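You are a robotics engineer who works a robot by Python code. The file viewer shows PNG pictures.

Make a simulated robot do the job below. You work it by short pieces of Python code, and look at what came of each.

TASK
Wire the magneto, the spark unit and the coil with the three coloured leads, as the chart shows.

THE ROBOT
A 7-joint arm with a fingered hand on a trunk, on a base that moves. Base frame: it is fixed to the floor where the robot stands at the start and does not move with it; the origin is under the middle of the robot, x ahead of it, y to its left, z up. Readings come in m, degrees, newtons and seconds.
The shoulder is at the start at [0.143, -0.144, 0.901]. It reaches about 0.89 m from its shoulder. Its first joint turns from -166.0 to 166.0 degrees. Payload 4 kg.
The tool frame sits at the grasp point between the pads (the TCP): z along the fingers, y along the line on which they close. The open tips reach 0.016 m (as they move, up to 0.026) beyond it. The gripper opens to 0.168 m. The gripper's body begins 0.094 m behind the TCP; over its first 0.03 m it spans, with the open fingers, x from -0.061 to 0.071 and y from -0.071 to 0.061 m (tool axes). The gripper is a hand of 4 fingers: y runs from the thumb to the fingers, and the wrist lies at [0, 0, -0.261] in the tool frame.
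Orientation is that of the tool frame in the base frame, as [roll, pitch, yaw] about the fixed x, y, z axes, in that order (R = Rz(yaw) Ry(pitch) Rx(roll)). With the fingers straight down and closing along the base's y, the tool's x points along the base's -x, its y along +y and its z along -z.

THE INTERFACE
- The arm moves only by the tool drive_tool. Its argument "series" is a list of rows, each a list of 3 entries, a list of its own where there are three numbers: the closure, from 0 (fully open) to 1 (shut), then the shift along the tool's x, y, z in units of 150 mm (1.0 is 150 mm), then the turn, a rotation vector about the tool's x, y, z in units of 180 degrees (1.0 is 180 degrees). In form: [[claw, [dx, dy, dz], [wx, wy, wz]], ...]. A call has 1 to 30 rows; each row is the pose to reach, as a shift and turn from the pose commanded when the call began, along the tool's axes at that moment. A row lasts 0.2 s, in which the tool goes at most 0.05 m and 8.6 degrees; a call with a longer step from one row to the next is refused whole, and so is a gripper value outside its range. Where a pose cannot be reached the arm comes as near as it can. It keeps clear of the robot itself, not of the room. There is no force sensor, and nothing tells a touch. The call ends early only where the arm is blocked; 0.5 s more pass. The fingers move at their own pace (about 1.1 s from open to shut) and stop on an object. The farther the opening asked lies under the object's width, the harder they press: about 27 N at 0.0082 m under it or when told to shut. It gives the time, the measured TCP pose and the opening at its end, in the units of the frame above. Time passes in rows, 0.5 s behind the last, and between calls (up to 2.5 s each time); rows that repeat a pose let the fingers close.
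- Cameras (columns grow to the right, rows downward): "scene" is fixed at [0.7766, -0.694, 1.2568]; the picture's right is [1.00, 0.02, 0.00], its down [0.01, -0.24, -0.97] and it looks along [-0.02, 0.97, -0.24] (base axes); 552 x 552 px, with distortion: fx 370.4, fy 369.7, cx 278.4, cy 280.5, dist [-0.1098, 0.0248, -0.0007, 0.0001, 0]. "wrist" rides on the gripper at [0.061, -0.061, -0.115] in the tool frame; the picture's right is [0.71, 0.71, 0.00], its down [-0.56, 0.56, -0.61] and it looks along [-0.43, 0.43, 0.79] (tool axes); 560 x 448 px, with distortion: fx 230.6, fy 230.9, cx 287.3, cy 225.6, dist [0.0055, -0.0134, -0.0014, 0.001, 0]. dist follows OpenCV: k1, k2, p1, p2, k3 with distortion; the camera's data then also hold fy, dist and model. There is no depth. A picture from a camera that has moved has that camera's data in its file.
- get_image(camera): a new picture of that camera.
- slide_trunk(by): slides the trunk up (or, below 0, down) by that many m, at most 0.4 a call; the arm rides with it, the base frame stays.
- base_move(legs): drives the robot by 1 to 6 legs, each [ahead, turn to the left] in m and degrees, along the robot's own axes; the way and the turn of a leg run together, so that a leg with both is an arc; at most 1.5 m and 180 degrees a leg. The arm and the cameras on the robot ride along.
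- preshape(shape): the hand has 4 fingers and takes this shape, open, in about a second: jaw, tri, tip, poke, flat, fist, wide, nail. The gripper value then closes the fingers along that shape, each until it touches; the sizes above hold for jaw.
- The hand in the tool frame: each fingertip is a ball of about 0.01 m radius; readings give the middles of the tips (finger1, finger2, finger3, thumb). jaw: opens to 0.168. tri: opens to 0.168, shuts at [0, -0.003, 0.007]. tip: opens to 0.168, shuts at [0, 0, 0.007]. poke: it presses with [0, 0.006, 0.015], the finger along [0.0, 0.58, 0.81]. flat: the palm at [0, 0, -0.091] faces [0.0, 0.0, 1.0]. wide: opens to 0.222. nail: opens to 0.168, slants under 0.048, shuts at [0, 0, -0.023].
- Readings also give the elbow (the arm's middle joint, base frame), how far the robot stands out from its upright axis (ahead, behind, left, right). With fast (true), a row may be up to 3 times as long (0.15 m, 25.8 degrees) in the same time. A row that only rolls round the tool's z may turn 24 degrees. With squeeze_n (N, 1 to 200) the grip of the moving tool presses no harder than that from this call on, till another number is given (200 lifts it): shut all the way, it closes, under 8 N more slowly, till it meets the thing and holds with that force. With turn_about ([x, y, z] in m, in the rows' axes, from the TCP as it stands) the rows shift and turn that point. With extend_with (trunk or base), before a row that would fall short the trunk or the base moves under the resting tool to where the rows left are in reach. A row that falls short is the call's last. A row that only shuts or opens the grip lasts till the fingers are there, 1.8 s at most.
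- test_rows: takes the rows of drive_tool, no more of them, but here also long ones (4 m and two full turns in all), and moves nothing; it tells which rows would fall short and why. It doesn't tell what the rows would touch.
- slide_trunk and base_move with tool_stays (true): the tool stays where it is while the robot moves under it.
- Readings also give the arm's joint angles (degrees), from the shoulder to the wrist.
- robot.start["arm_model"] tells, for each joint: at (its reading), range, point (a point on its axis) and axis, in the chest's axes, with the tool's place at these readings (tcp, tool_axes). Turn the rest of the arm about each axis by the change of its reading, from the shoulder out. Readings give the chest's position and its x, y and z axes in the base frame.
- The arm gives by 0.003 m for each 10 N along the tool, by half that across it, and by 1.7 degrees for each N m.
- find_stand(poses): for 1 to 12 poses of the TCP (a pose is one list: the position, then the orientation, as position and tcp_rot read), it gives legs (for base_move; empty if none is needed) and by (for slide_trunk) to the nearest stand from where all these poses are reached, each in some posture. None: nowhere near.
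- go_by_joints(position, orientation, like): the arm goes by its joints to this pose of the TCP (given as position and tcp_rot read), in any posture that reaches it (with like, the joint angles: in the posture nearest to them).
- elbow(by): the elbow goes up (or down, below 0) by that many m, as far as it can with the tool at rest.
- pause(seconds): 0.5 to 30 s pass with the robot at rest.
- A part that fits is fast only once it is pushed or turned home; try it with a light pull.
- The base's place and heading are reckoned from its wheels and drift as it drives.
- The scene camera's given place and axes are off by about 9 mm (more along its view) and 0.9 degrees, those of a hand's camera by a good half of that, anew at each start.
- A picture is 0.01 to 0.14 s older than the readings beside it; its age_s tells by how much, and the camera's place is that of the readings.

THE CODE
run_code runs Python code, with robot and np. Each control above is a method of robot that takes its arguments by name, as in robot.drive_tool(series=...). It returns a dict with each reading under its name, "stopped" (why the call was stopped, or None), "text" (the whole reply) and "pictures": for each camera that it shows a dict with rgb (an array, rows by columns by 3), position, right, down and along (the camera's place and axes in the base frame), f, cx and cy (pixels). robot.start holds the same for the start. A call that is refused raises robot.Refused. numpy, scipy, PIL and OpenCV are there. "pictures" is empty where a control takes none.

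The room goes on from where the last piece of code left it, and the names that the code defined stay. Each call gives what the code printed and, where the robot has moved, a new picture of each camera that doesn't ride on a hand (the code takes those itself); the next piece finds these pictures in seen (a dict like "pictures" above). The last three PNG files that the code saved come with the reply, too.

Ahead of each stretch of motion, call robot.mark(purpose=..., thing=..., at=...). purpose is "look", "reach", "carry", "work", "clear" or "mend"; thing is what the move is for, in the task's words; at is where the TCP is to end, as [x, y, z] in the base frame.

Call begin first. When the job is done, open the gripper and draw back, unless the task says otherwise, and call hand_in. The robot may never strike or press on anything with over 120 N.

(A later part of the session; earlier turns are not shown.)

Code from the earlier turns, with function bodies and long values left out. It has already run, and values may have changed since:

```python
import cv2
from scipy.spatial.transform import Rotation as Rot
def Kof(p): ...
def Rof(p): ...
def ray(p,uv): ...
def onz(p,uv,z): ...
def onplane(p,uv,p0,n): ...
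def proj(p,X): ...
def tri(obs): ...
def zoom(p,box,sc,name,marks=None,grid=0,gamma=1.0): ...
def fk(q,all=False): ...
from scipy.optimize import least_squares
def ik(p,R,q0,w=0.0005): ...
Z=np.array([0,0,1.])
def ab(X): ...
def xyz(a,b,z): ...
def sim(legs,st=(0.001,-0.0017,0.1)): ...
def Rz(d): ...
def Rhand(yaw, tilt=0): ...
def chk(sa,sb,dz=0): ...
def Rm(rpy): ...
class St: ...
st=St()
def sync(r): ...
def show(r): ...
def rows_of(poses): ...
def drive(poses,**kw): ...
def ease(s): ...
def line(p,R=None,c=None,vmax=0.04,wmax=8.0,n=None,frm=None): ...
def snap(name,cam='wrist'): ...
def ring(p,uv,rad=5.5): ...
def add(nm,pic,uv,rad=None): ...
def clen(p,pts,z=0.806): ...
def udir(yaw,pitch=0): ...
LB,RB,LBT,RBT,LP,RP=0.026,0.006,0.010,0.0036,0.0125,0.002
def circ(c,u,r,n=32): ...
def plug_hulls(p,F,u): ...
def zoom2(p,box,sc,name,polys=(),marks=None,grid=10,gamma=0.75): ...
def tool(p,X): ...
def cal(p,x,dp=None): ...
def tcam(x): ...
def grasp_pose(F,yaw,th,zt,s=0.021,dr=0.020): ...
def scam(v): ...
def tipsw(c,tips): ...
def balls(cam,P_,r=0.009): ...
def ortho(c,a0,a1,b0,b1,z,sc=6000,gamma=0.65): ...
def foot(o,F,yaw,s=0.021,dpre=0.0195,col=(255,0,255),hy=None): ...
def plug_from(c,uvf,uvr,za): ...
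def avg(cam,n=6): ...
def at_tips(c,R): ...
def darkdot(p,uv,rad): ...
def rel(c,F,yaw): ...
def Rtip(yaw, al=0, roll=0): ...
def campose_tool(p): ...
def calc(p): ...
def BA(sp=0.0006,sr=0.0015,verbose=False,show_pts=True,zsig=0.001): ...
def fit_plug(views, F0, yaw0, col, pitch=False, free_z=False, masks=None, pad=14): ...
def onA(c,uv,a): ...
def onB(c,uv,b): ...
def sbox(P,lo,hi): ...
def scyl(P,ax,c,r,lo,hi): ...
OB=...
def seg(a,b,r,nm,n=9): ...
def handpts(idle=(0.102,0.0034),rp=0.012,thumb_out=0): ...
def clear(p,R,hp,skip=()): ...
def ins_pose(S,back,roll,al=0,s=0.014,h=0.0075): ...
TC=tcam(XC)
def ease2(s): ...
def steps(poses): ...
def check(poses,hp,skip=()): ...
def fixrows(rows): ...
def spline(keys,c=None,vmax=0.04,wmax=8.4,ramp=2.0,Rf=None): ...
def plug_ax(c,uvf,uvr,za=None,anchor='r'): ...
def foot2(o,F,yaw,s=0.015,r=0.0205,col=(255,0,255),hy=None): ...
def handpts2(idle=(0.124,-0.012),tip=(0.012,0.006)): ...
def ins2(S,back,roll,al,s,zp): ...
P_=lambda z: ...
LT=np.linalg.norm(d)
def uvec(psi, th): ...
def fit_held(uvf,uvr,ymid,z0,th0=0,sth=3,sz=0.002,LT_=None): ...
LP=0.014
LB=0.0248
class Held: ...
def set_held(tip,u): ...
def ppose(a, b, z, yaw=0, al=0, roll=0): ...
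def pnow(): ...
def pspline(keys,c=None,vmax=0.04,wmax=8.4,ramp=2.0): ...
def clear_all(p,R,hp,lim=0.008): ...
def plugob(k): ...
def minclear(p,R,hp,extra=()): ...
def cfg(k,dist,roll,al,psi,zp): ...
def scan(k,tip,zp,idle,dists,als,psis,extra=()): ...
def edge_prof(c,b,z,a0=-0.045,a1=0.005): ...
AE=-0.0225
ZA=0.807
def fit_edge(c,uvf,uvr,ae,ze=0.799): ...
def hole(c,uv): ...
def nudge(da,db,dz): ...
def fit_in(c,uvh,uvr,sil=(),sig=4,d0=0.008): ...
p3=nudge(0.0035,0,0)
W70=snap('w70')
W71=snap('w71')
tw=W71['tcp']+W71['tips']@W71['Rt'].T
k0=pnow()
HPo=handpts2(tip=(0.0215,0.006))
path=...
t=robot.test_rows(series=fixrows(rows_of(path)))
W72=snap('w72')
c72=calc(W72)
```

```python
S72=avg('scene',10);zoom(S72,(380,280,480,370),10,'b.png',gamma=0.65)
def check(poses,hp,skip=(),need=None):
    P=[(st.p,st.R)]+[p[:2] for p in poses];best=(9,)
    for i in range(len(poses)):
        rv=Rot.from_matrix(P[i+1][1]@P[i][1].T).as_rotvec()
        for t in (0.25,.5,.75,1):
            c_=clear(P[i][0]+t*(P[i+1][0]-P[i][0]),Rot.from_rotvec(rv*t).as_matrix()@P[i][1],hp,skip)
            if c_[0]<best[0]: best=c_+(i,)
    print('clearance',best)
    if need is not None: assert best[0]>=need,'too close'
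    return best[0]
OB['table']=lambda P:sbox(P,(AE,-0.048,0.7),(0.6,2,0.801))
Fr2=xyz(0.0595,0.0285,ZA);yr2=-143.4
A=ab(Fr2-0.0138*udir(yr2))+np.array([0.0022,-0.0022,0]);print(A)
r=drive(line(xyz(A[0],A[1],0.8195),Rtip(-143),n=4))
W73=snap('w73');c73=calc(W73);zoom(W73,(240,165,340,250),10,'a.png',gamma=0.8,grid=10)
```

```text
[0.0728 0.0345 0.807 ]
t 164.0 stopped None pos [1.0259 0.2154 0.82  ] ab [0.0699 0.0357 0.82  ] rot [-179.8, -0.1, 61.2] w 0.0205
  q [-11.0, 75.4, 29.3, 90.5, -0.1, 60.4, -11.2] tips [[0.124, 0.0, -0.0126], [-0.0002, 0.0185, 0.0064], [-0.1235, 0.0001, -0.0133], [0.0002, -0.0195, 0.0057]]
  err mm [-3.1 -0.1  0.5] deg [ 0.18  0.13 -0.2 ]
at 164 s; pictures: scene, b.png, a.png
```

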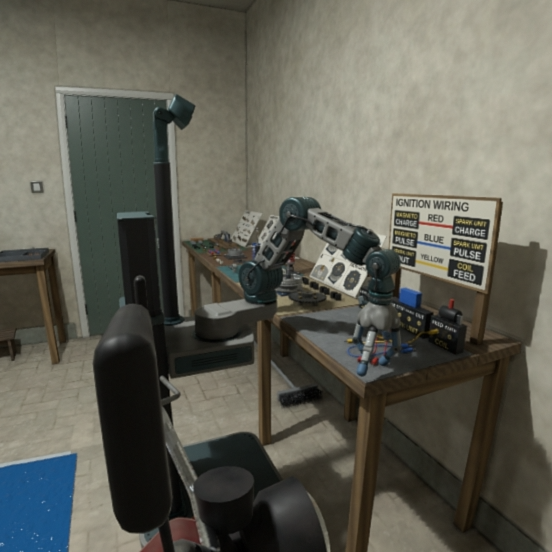

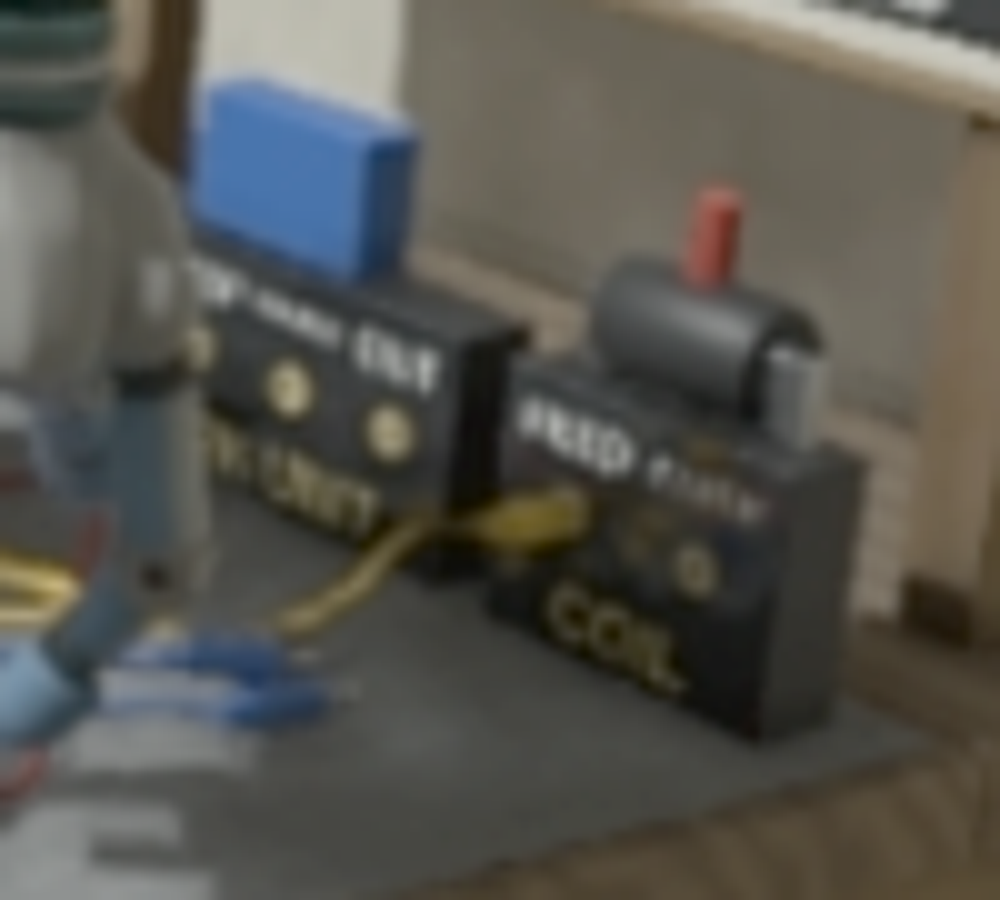

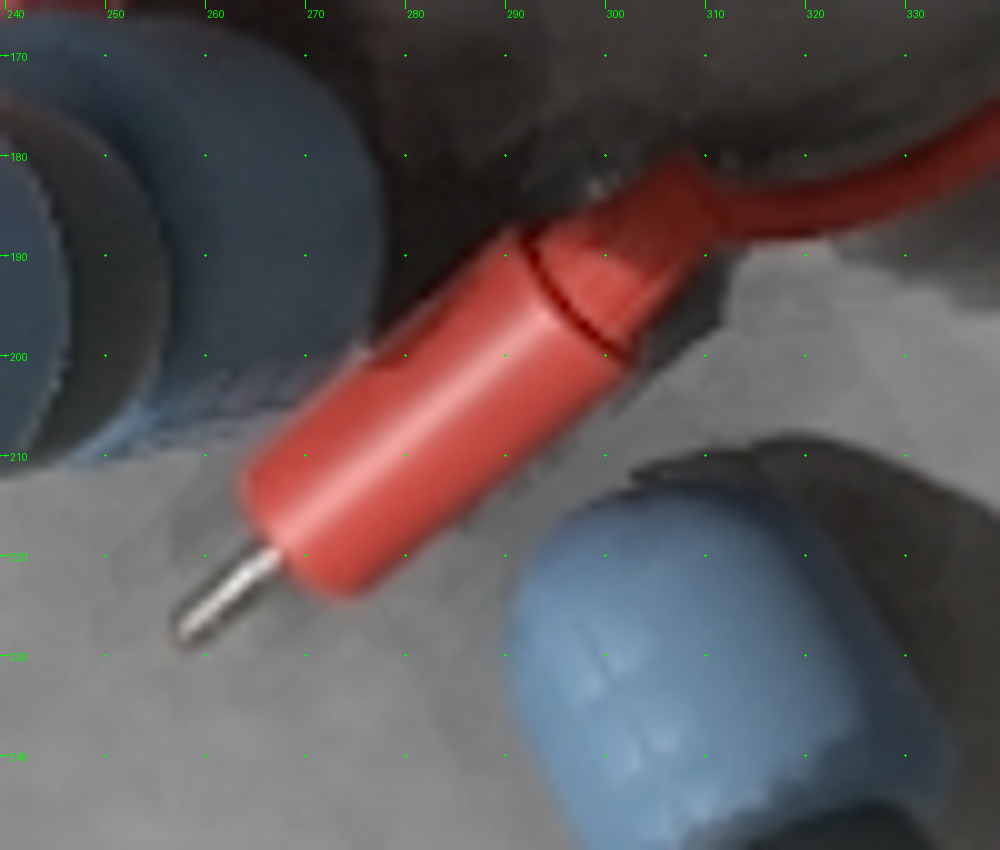

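```python
def intool(c,uvf,uvr,z=None):
    z=ZA if z is None else z
    f=onz(c,uvf,z);r_=onz(c,uvr,z);ft=(f-c['t'])@c['Rtc'];rt=(r_-c['t'])@c['Rtc'];d=ab(f)-ab(r_)
    print('tip',np.round(ft*1000,1),'boot',np.round(rt*1000,1),'len %.1f heading %.1f s %.1f'%(np.linalg.norm(d)*1000,np.degrees(np.arctan2(d[1],d[0])),(-ft[0]-LP)*1000),ab(f));return f,r_
intool(c73,(257,228.8),(309,183))
A=ab(st.p);p0=st.p.copy();p0[2]=0.8190
poses=[(p0,st.R,1.0),(p0,st.R,1.0),(xyz(A[0],A[1],0.8215),st.R,1.0)]
poses+=spline([(0,A[0],A[1],0.8215,-143,0,0),(0.5,0.025,-0.004,0.8218,-138,0,0),(1,-0.0165,-0.0460,0.8212,-135,0,0)],c=1.0,vmax=0.02,ramp=2.5)
robot.mark(purpose='carry',thing='red lead, first plug, out over the corner of the bench',at=poses[-1][0].tolist())
r=drive(poses,squeeze_n=5)
W74=snap('w74');c74=calc(W74);zoom(W74,(235,150,355,260),8,'a.png',gamma=0.8,grid=10)
ortho(c74,-0.06,0.02,-0.085,-0.005,0.799,sc=10000)[0].save('b.png')
```

```text
tip [-26.9  -0.2  13. ] boot [22.1 -1.  13.1] len 49.0 heading -142.2 s 12.9 [0.0483 0.0196 0.807 ]
t 167.7 stopped None pos [0.9794 0.1052 0.821 ] ab [-0.018  -0.0454  0.821 ] rot [-179.8, -0.2, 69.1] w 0.0
  q [1.4, 76.5, 31.8, 86.1, -0.1, 62.2, -32.5] tips [[0.1186, 0.0003, -0.0087], [-0.0003, 0.0061, 0.0062], [-0.1182, 0.0005, -0.0082], [-0.0001, -0.0065, 0.0061]]
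  err mm [-1.6 -0.1 -0.2] deg [ 0.26  0.12 -0.3 ]
at 168 s; pictures: scene, a.png, b.png
```

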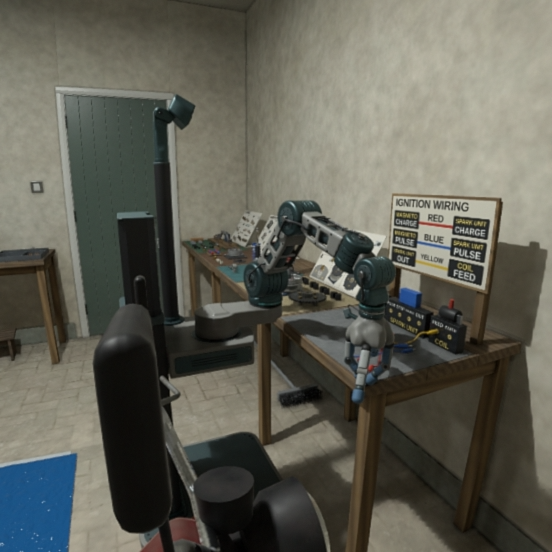

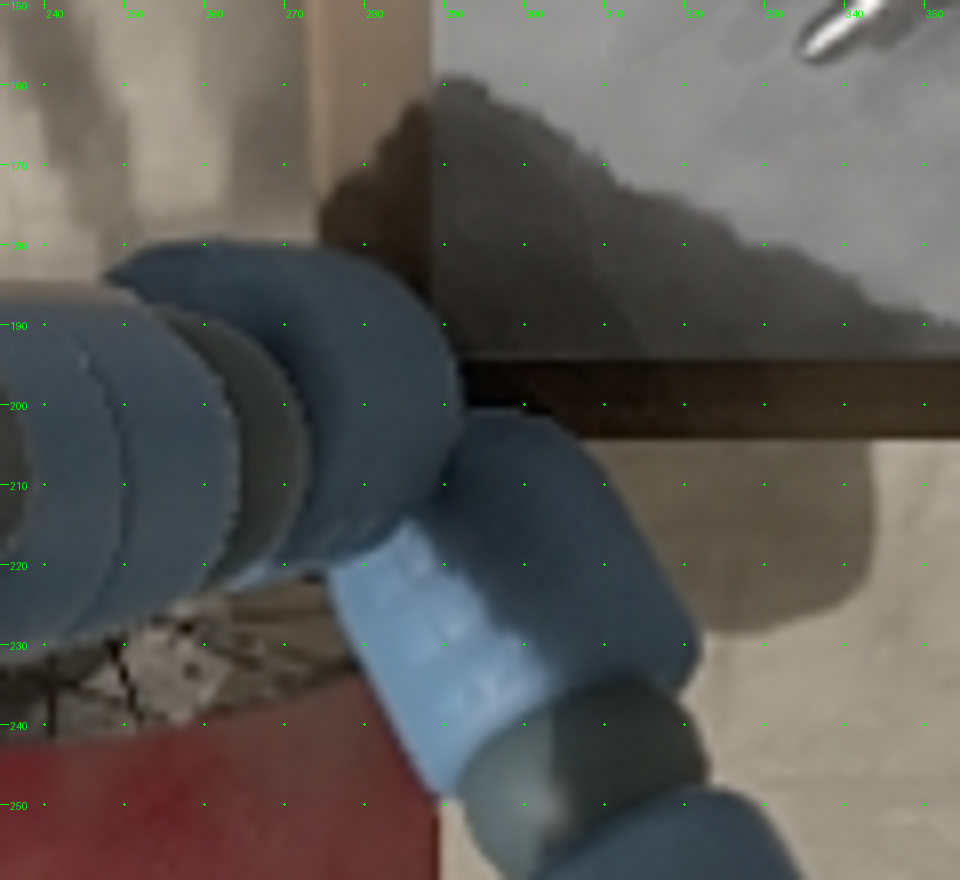

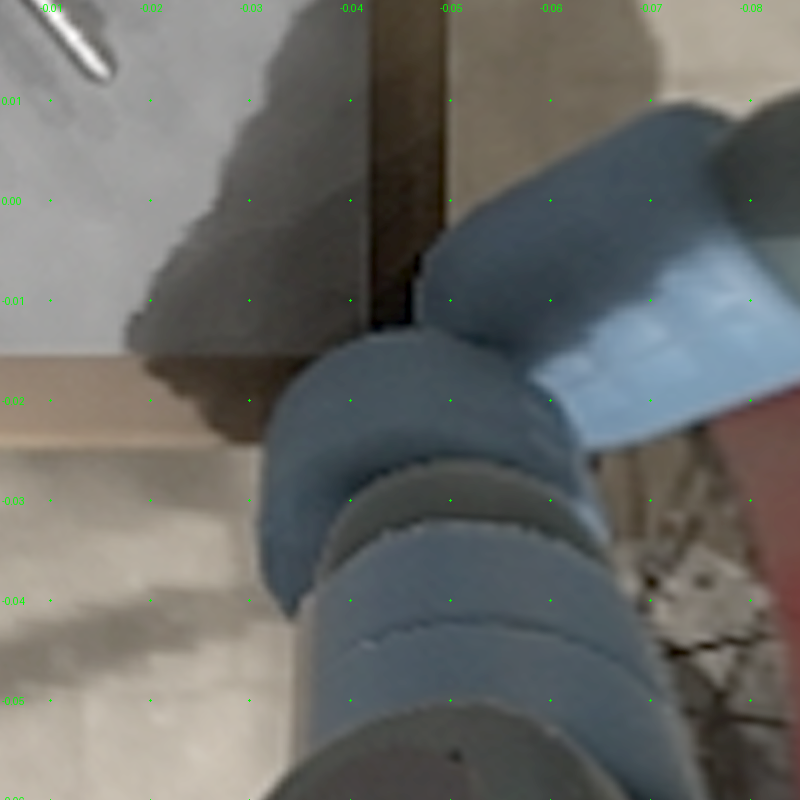

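```python
W74['rgb']=avg('wrist',6)['rgb'];c74=calc(W74)
zoom(W74,(0,0,560,448),2,'a.png',gamma=0.7)
ortho(c74,-0.03,0.11,-0.05,0.09,ZA,sc=7500)[0].save('b.png')
```

```text
at 168 s; pictures: a.png, b.png
```

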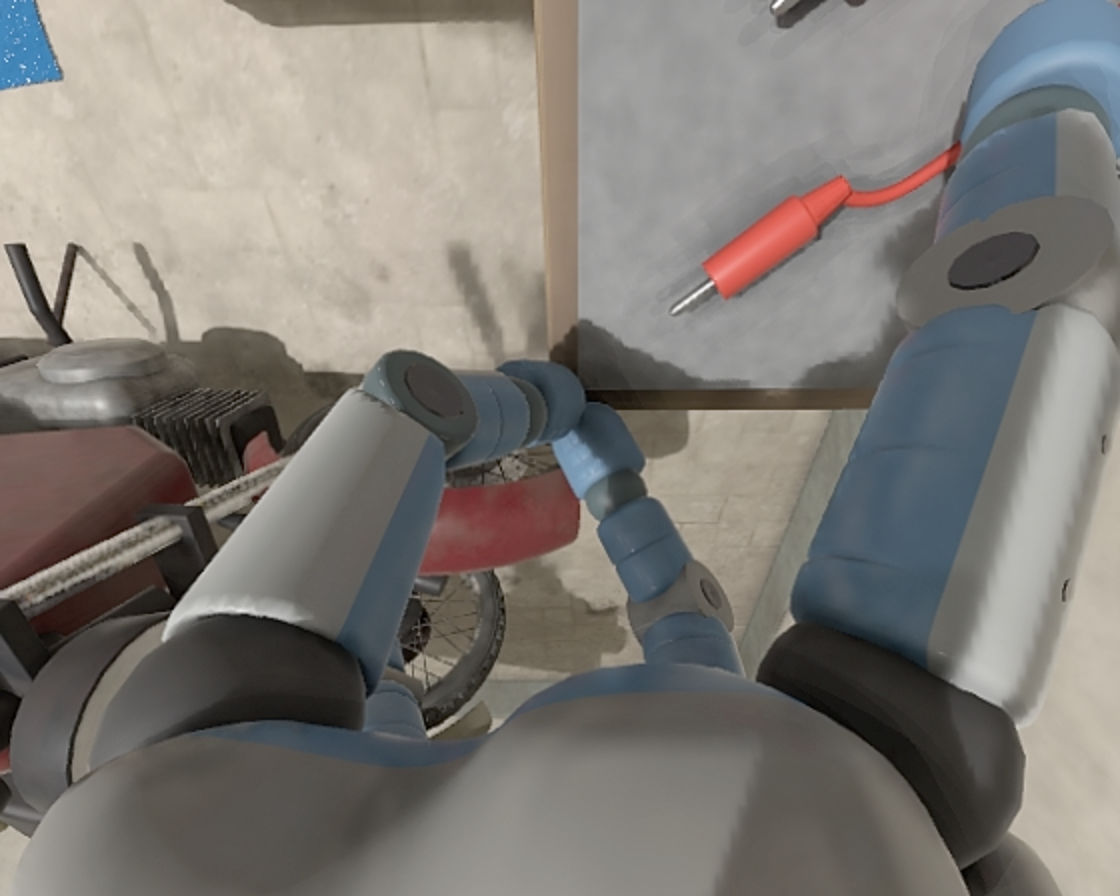

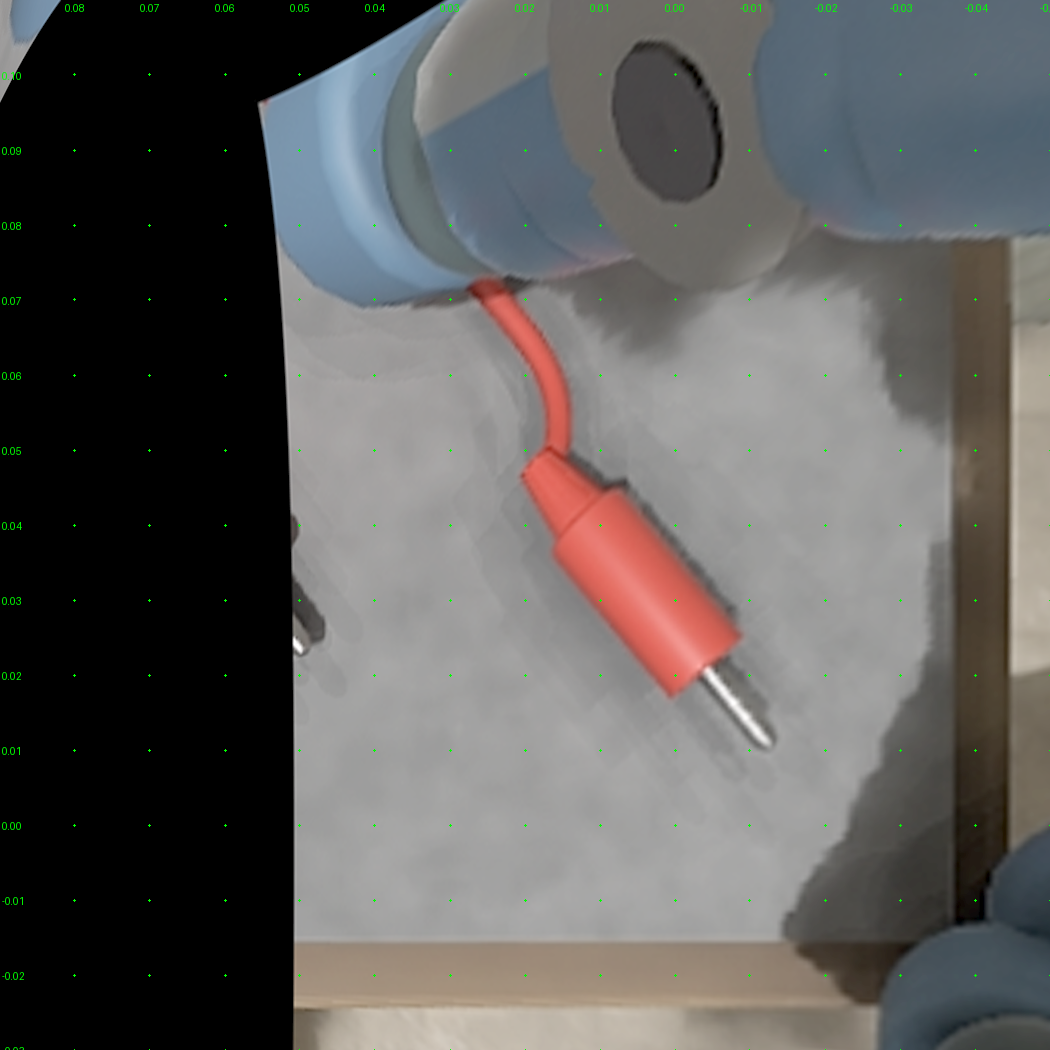

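```python
A0=ab(st.p);G=np.array([0.0465,0.0165])+[0.002,-0.0012]
robot.mark(purpose='mend',thing='red lead, first plug',at=xyz(G[0],G[1],0.8207).tolist())
poses=spline([(0,A0[0],A0[1],A0[2],-135,0,0,1.0),(0.25,A0[0]+.008,A0[1]+.008,0.835,-136,0,0,0.885),(0.7,G[0]-.004,G[1]-.004,0.836,-140,0,0,0.885),(1,G[0],G[1],0.8207,-140,0,0,0.885)],vmax=0.022,ramp=2)
for p,R,c in poses: print(np.round(ab(p),4),round(float(c),2))
poses+=[(poses[-1][0],poses[-1][1],0.885),(poses[-1][0],poses[-1][1],0.988)]
E=np.array([-0.0098,-0.0348])+[0.0015,-0.0006]+0.002*np.array([.707,.707])
poses+=spline([(0,G[0],G[1],0.8207,-140,0,0),(1,E[0],E[1],0.8207,-135,0,0)],c=0.988,vmax=0.016,ramp=2.5)
r=drive(poses,squeeze_n=12)
W75=snap('w75');W75['rgb']=avg('wrist',4)['rgb'];c75=calc(W75);zoom(W75,(215,160,335,270),8,'a.png',gamma=0.8,grid=10)
ortho(c75,-0.06,0.02,-0.085,-0.005,ZA,sc=10000)[0].save('b.png')
```

```text
[-0.0156 -0.045   0.8264] 0.96
[-0.0066 -0.0362  0.8351] 0.89
[ 0.0093 -0.0213  0.8356] 0.89
[ 0.0252 -0.0066  0.8358] 0.89
[0.0412 0.0082 0.836 ] 0.89
[0.0482 0.015  0.8261] 0.89
[0.0485 0.0153 0.8207] 0.89
t 171.9 stopped None pos [0.9841 0.1214 0.8227] ab [-0.007  -0.0326  0.8227] rot [-179.9, -0.3, 69.1] w 0.0
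  q [-1.8, 78.2, 31.7, 86.0, -0.3, 62.5, -30.9] tips [[0.1184, -0.0004, -0.0071], [-0.0003, 0.005, 0.0046], [-0.1125, 0.0002, -0.0038], [-0.0003, -0.007, 0.0049]]
  err mm [-0.7  1.2  2. ] deg [ 0.32 -0.01 -0.3 ]
at 172 s; pictures: scene, a.png, b.png
```

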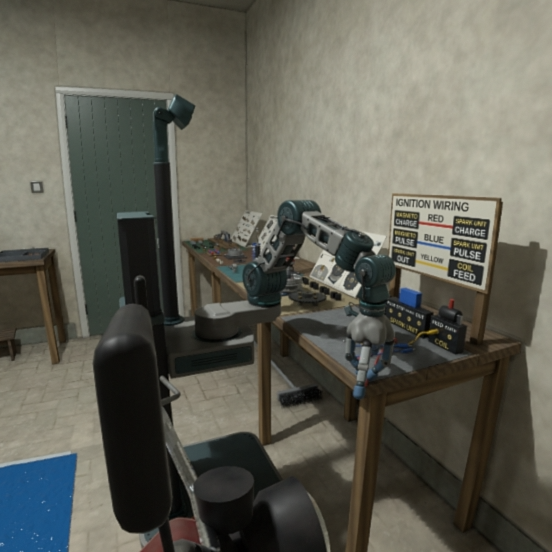

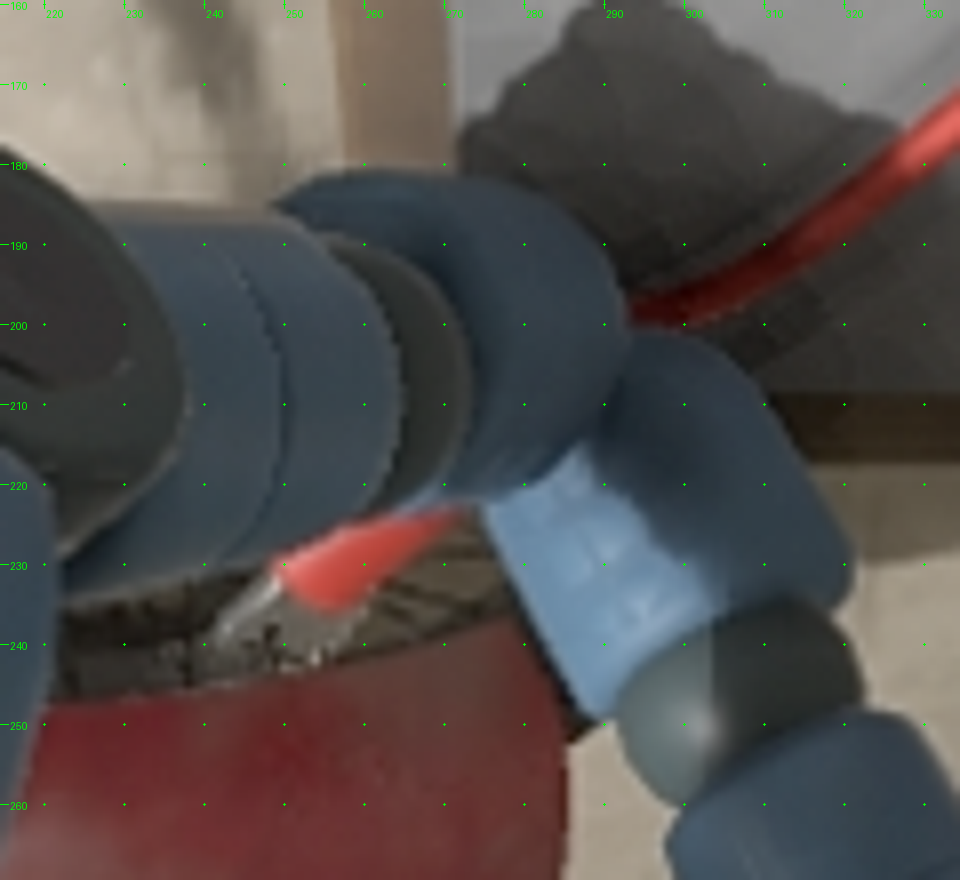

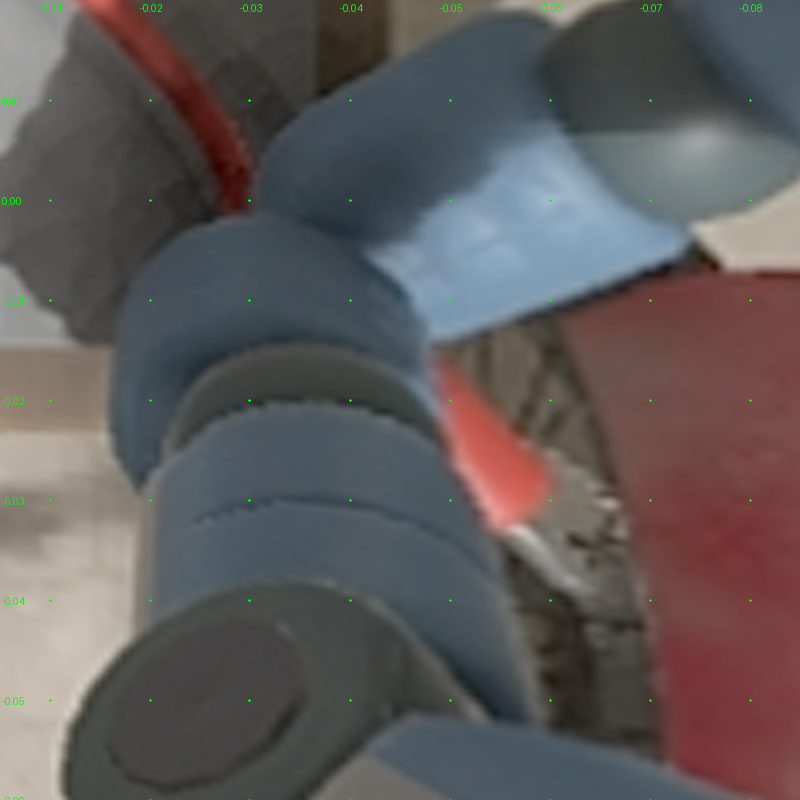

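```python
robot.mark(purpose='reach',thing='red lead, first plug',at=xyz(-0.0195,-0.0463,0.815).tolist())
poses=[(st.p.copy(),st.R,0.875)]
poses+=line(xyz(-0.0195+0.0008,-0.0463-0.0010,0.8212),n=2,frm=poses[-1])
r=drive(poses)
W76=snap('w76');W76['rgb']=avg('wrist',4)['rgb'];c76=calc(W76);zoom(W76,(240,160,340,245),10,'a.png',gamma=0.8,grid=10)
ortho(c76,-0.06,0.02,-0.085,-0.005,0.799,sc=10000)[0].save('b.png')
```

```text
t 173.9 stopped None pos [0.9782 0.1031 0.8198] ab [-0.0199 -0.0468  0.8198] rot [-179.9, -0.1, 69.4] w 0.0213
  q [0.6, 77.6, 32.8, 84.5, -0.1, 62.9, -33.2] tips [[0.1237, 0.0007, -0.0123], [0.0004, 0.0198, 0.0076], [-0.1232, 0.0001, -0.0126], [0.0007, -0.0199, 0.0066]]
  err mm [-1.3 -0.1 -1.4] deg [0.13 0.06 0.  ]
at 174 s; pictures: scene, a.png, b.png
```

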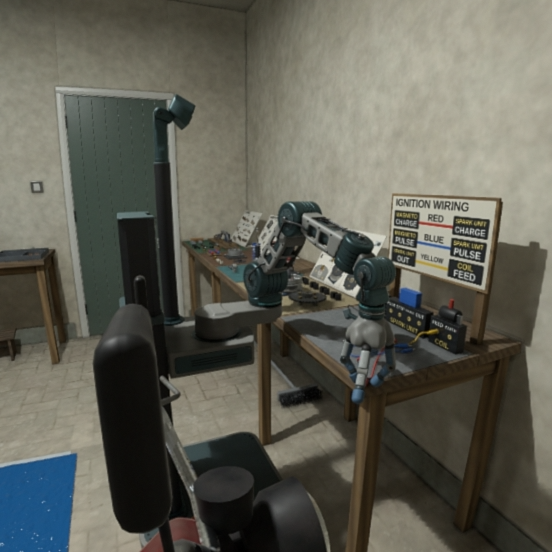

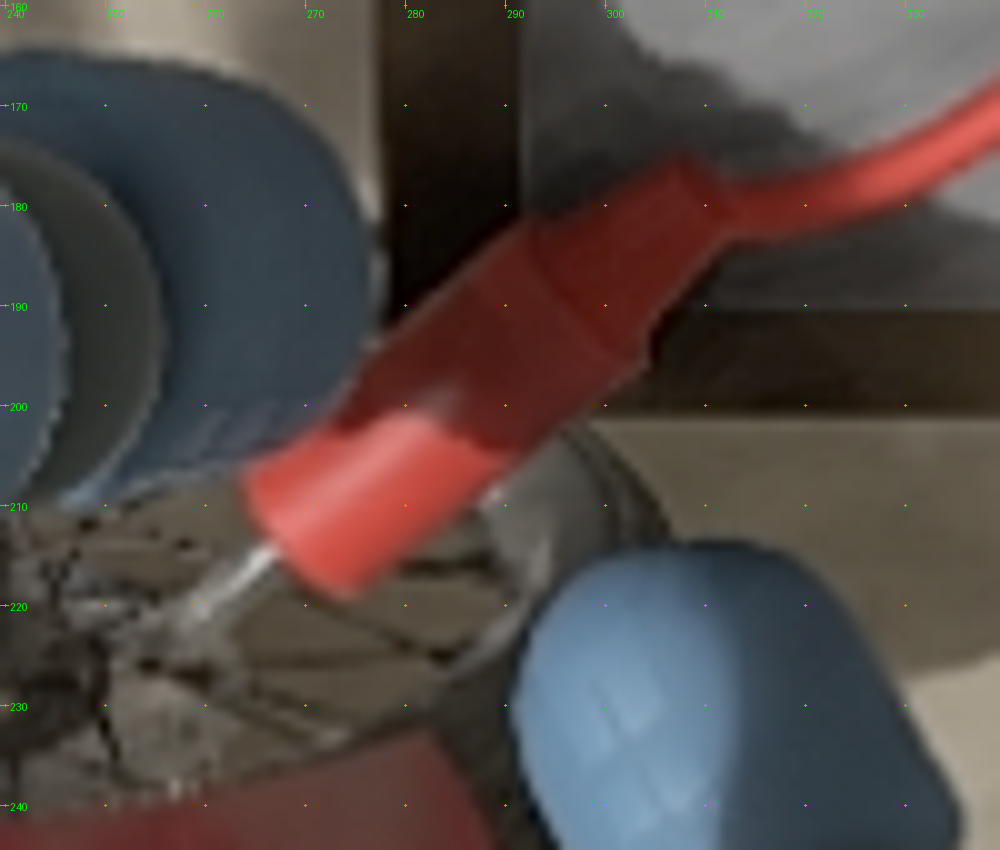

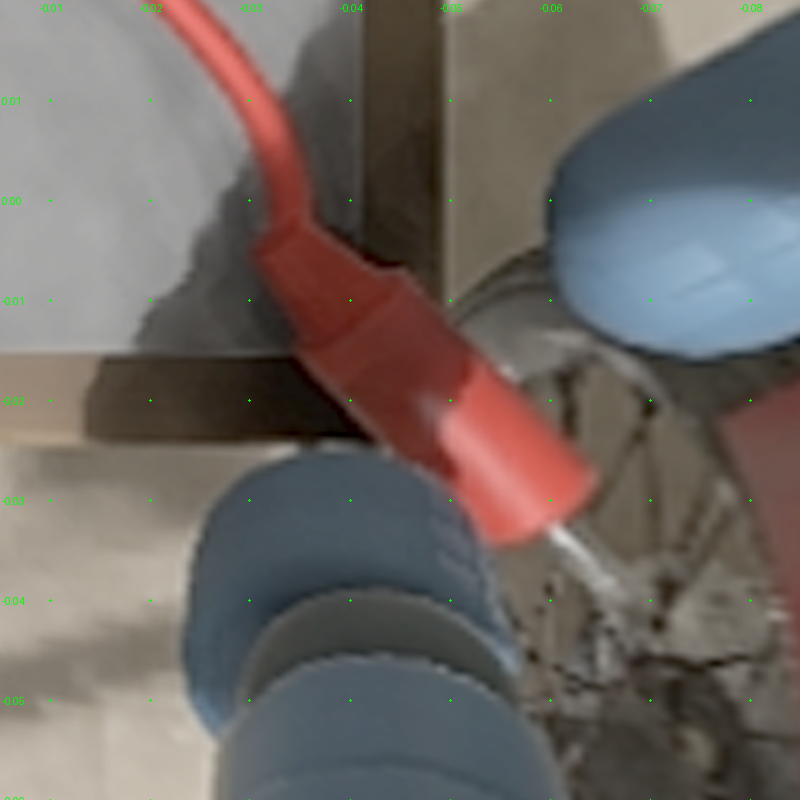

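```python
f,r_=intool(c76,(257.3,222.8),(309.5,177.7));u=(f-r_)/np.linalg.norm(f-r_)
zoom2(W76,(240,160,340,245),10,'a.png',polys=plug_hulls(c76,f-LP*u,u))
print('pinch pt',ab(f-(LP+0.0135)*u),'tcp',ab(W76['tcp']),'cmd',ab(st.p))
print('wood corner',ab(onz(c76,(278,201.2),0.799)),'mat corner',ab(onz(c76,(291.6,190.3),0.801)))
```

```text
tip [-23.1  -3.3  13.5] boot [24.4 -3.2 13.6] len 47.6 heading -135.1 s 9.1 [-0.0388 -0.0617  0.807 ]
pinch pt [-0.0193 -0.0423  0.807 ] tcp [-0.0199 -0.0468  0.8198] cmd [-0.0187 -0.0473  0.8212]
wood corner [-0.0246 -0.0494  0.799 ] mat corner [-0.0155 -0.0399  0.801 ]
at 174 s; pictures: a.png
```

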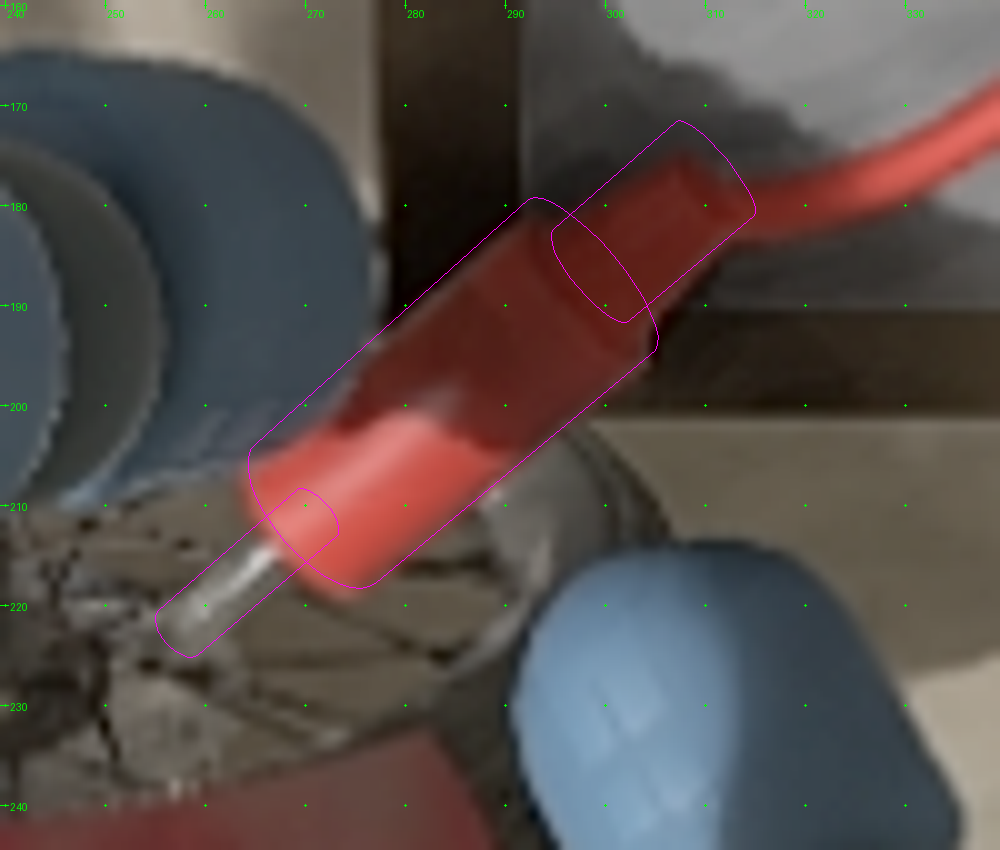

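```python
r=drive(line(xyz(-0.0200,-0.0446,0.8158),n=2))
W77=snap('w77');W77['rgb']=avg('wrist',4)['rgb'];c77=calc(W77);zoom(W77,(240,160,340,245),10,'a.png',gamma=0.8,grid=10)
tw=W77['tcp']+W77['tips']@W77['Rt'].T;print('pinch middle',ab((tw[1]+tw[3])/2))
```

```text
t 174.5 stopped None pos [0.9742 0.1065 0.8149] ab [-0.0222 -0.0421  0.8149] rot [-179.8, -0.1, 69.4] w 0.0213
  q [0.0, 78.4, 32.8, 85.7, 0.0, 61.8, -33.3] tips [[0.1237, 0.0007, -0.0123], [0.0004, 0.0198, 0.0076], [-0.1232, 0.0001, -0.0126], [0.0007, -0.0199, 0.0066]]
  err mm [-3.   1.4 -0.9] deg [0.16 0.15 0.  ]
pinch middle [-0.0218 -0.0417  0.8078]
at 175 s; pictures: scene, a.png
```

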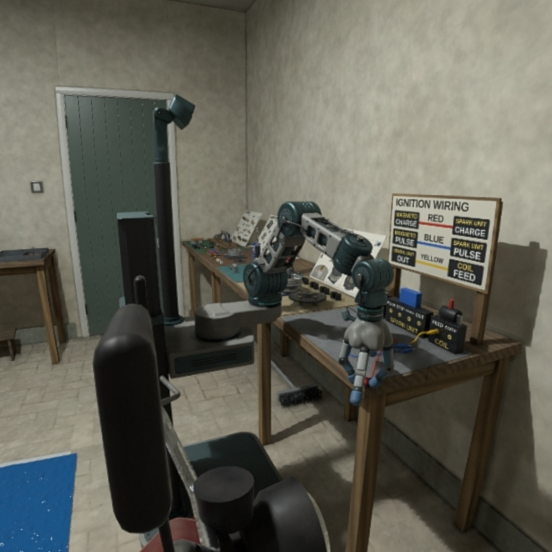

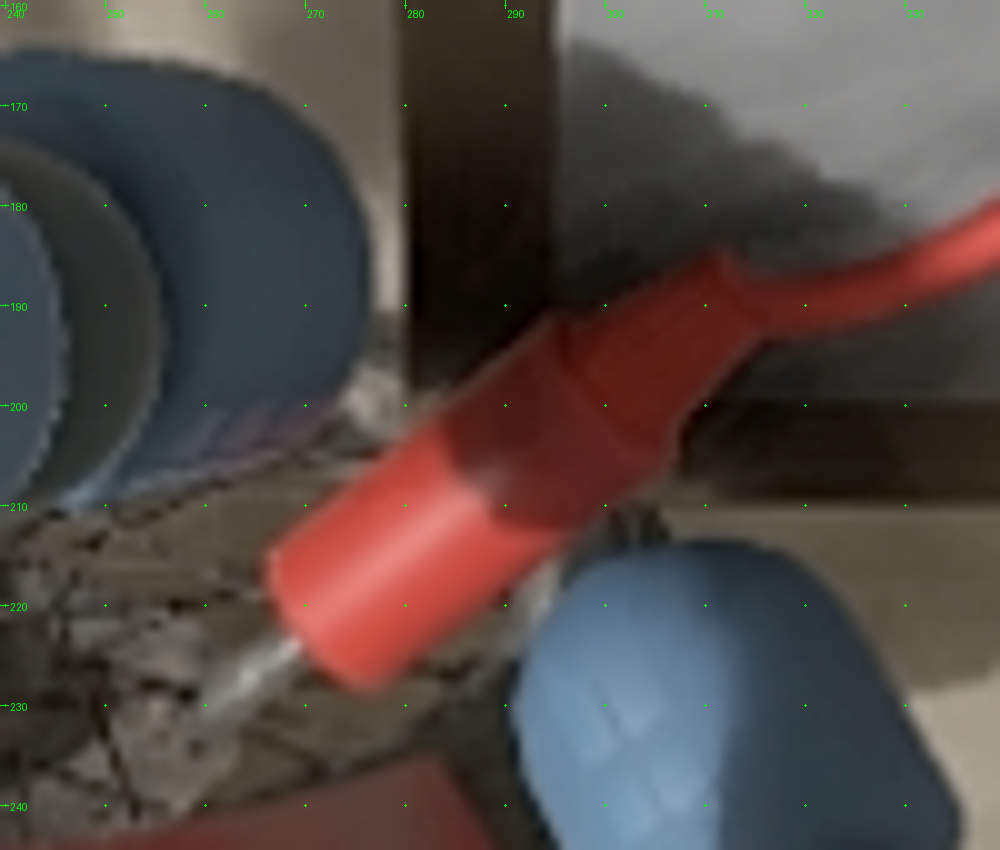

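```python
f,r_=intool(c77,(258.3,232.8),(313.5,187.7))
pl=st.p+0.0026*Z+0.0015*st.R[:,1]
robot.mark(purpose='carry',thing='red lead, first plug',at=(pl+0.025*Z).tolist())
poses=[(pl,st.R,st.c),(pl,st.R,st.c),(pl,st.R,1.0),(pl,st.R,1.0)]
poses+=[(pl+Z*dz,st.R,1.0) for dz in (0.006,0.014,0.025)]
r=drive(poses,squeeze_n=10)
W78=snap('w78');W78['rgb']=avg('wrist',4)['rgb'];zoom(W78,(240,165,340,250),10,'a.png',gamma=0.8,grid=10)
```

```text
tip [-25.7   0.5   8.2] boot [23.3  1.1  8.4] len 49.0 heading -135.7 s 11.7 [-0.0402 -0.0618  0.807 ]
t 177.4 stopped None pos [0.9748 0.1049 0.8437] ab [-0.0223 -0.0438  0.8437] rot [-179.9, -0.1, 69.4] w 0.0074
  q [0.9, 77.3, 30.0, 84.2, 0.0, 65.9, -33.2] tips [[0.1079, 0.0002, 0.0], [-0.0008, 0.0124, 0.0057], [-0.0996, -0.0004, 0.0041], [0.0001, -0.0121, 0.0055]]
  err mm [-3.8  0.3  0.3] deg [0.13 0.06 0.  ]
at 177 s; pictures: scene, a.png
```

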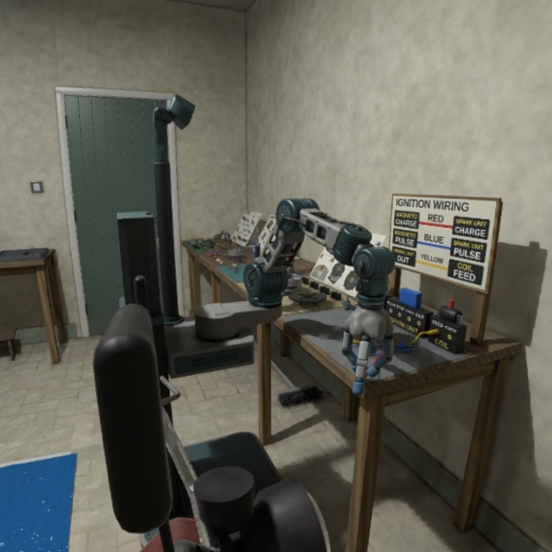

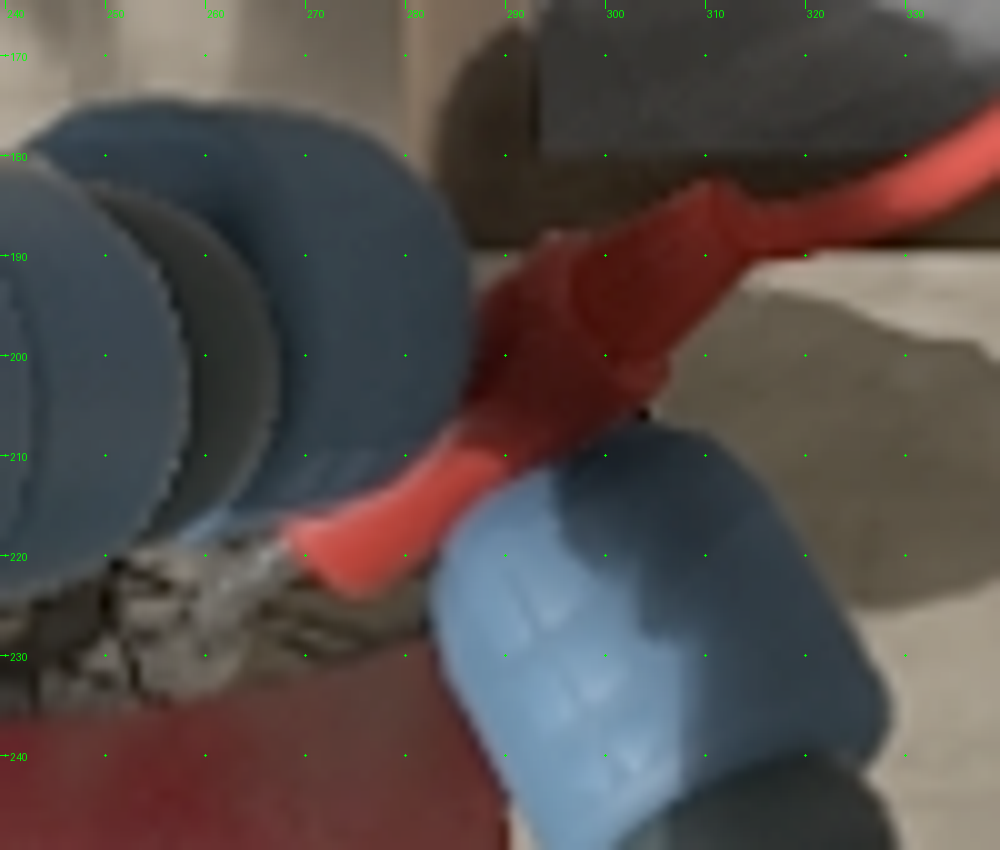

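```python
def fit_held2(uvr,sil,ymid,z0,th0=0,sth=4,sz=0.004,uvf=None):
    def f(v):
        u=uvec(v[3],v[4]);tip=v[:3];m=tip-u*(tip[0]/u[0])
        q=proj(TC,np.r_[circ(tip-LP*u,u,RB*0.99,64),circ(tip-(LP+LB)*u,u,RB*0.99,64)]).astype(np.float32);hl=cv2.convexHull(q)
        return np.r_[(proj(TC,tip-LT*u)[0]-uvr)/0.7,[cv2.pointPolygonTest(hl,(float(p[0]),float(p[1])),True)/0.4 for p in sil],(m[1]-ymid)/0.0005,(m[2]-z0)/sz,(v[4]-th0)/sth,((proj(TC,tip)[0]-uvf)/0.6 if uvf is not None else [])]
    Hs=np.diag([1e-4,1e-4,1e-4,.2,.2])
    s=least_squares(f,[-0.026,0,z0,0,th0],x_scale=[.001,.001,.001,1,1],jac=lambda v:np.array([(f(v+h)-f(v-h))/(2*h.sum()) for h in Hs]).T);v=s.x;u=uvec(v[3],v[4]);m=v[:3]-u*(v[0]/u[0])
    print('tip',np.round(v[:3]*1000,1),'yaw %.1f pitch %.1f'%(v[3],v[4]),'at pinch',np.round(m*1000,1),'s %.1f'%((v[0]/u[0]-LP)*1000),'res',np.round(s.fun,1),'sd',np.round(np.sqrt(np.diag(np.linalg.inv(s.jac.T@s.jac)))*[1e3,1e3,1e3,1,1],1))
    return v[:3],u
HT,HU=fit_held2((312.8,185.5),[(268,218),(271,222),(275,224.3),(280,221.8),(306.3,201.5),(295,187.6),(289,192.5)],0.0001,0.011)
zoom2(W78,(240,165,340,250),10,'a.png',polys=plug_hulls(TC,HT-LP*HU,HU))
print('w73');_=fit_held2((309,183),[(263.4,213),(267,220),(274,224.5),(285,216),(302.7,200.5),(291.5,187.3),(278,199)],-0.0006,0.013)
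print('w59');_=fit_held2((320.8,187),[(273.8,216),(277,221.5),(283,224.8),(300,215),(315,204.5),(304,187.5),(290,197)],0.0003,0.007,th0=-12)
print('w67');_=fit_held2((308.3,197.5),[(262.5,219),(265,224.5),(270.5,228.8),(280,225),(300.5,212.3),(292,195.3)],0.0005,0.009,th0=-14)
print('w69');_=fit_held2((308.3,194.5),[(265,222),(268.5,227),(273.5,229),(283,222.7),(302,209.7),(293,193.5)],0.0005,0.009,th0=-14)
```

```text
tip [-25.8  -0.7  13.1] yaw -2.7 pitch -1.6 at pinch [ 0.   0.5 12.4] s 11.8 res [ 0.5  0.5  0.8 -0.  -0.1  0.2  0.5  0.3  0.9  0.8  0.3 -0.4] sd [0.4 0.7 1.  1.6 2.6]
w73
tip [-27.8   0.1  13.7] yaw 0.4 pitch 0.7 at pinch [ 0.  -0.1 14. ] s 13.8 res [-0.9  1.3  0.   0.4  0.4  0.7  0.9  1.2  1.5  1.   0.3  0.2] sd [0.4 0.6 1.  1.4 2.4]
w59
tip [-17.2   1.8   9.7] yaw 4.6 pitch -15.3 at pinch [0.  0.4 5. ] s 3.9 res [ 0.3  0.2  0.1  0.1  0.2 -0.2 -0.2  0.4 -0.3  0.3 -0.5 -0.8] sd [0.7 0.5 0.8 1.4 1.7]
w67
tip [-28.4   0.6  15.4] yaw 0.1 pitch -14.6 at pinch [0.  0.6 8. ] s 15.4 res [-0.6 -1.4 -0.1  0.4 -0.3 -0.5  1.1 -0.3  0.2 -0.2 -0.1] sd [0.6 0.6 0.8 1.1 1.4]
w69
tip [-27.8   1.6  14.8] yaw 2.3 pitch -12.6 at pinch [0.  0.5 8.5] s 14.5 res [-0.5 -1.1  0.8 -0.4 -1.   0.6  0.7 -0.7  0.  -0.1  0.3] sd [0.6 0.6 0.8 1.2 1.5]
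at 177 s; pictures: a.png
```

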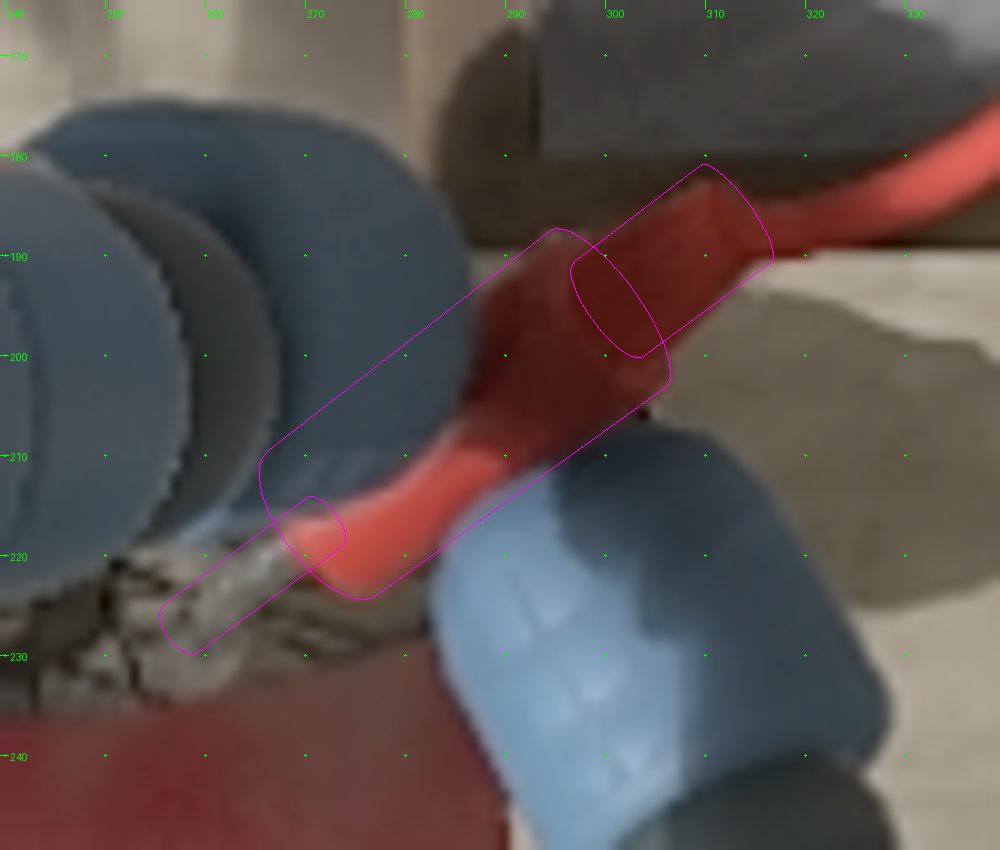

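```python
robot.mark(purpose='mend',thing='red lead, first plug, deeper grip',at=xyz(-0.0190,-0.0485,0.8157).tolist())
pa=xyz(-0.0190,-0.0485,0.8203);pb=xyz(-0.0188,-0.0483,0.8156)
poses=line(pa,n=4)+[(pa,st.R,0.885),((pa+pb)/2,st.R,0.885),(pb,st.R,0.885)]
r=drive(poses)
W79=snap('w79');W79['rgb']=avg('wrist',4)['rgb'];c79=calc(W79);zoom(W79,(240,160,340,245),10,'a.png',gamma=0.8,grid=10)
```

```text
t 179.8 stopped None pos [0.9773 0.1021 0.8154] ab [-0.0212 -0.0474  0.8154] rot [-179.8, -0.1, 69.4] w 0.0206
  q [0.9, 77.4, 32.9, 85.5, 0.0, 61.8, -33.3] tips [[0.124, -0.0003, -0.0122], [0.0011, 0.0191, 0.0056], [-0.1238, 0.0, -0.0114], [0.0007, -0.0197, 0.0056]]
  err mm [-2.5 -0.1 -0.2] deg [0.16 0.15 0.  ]
at 180 s; pictures: scene, a.png
```

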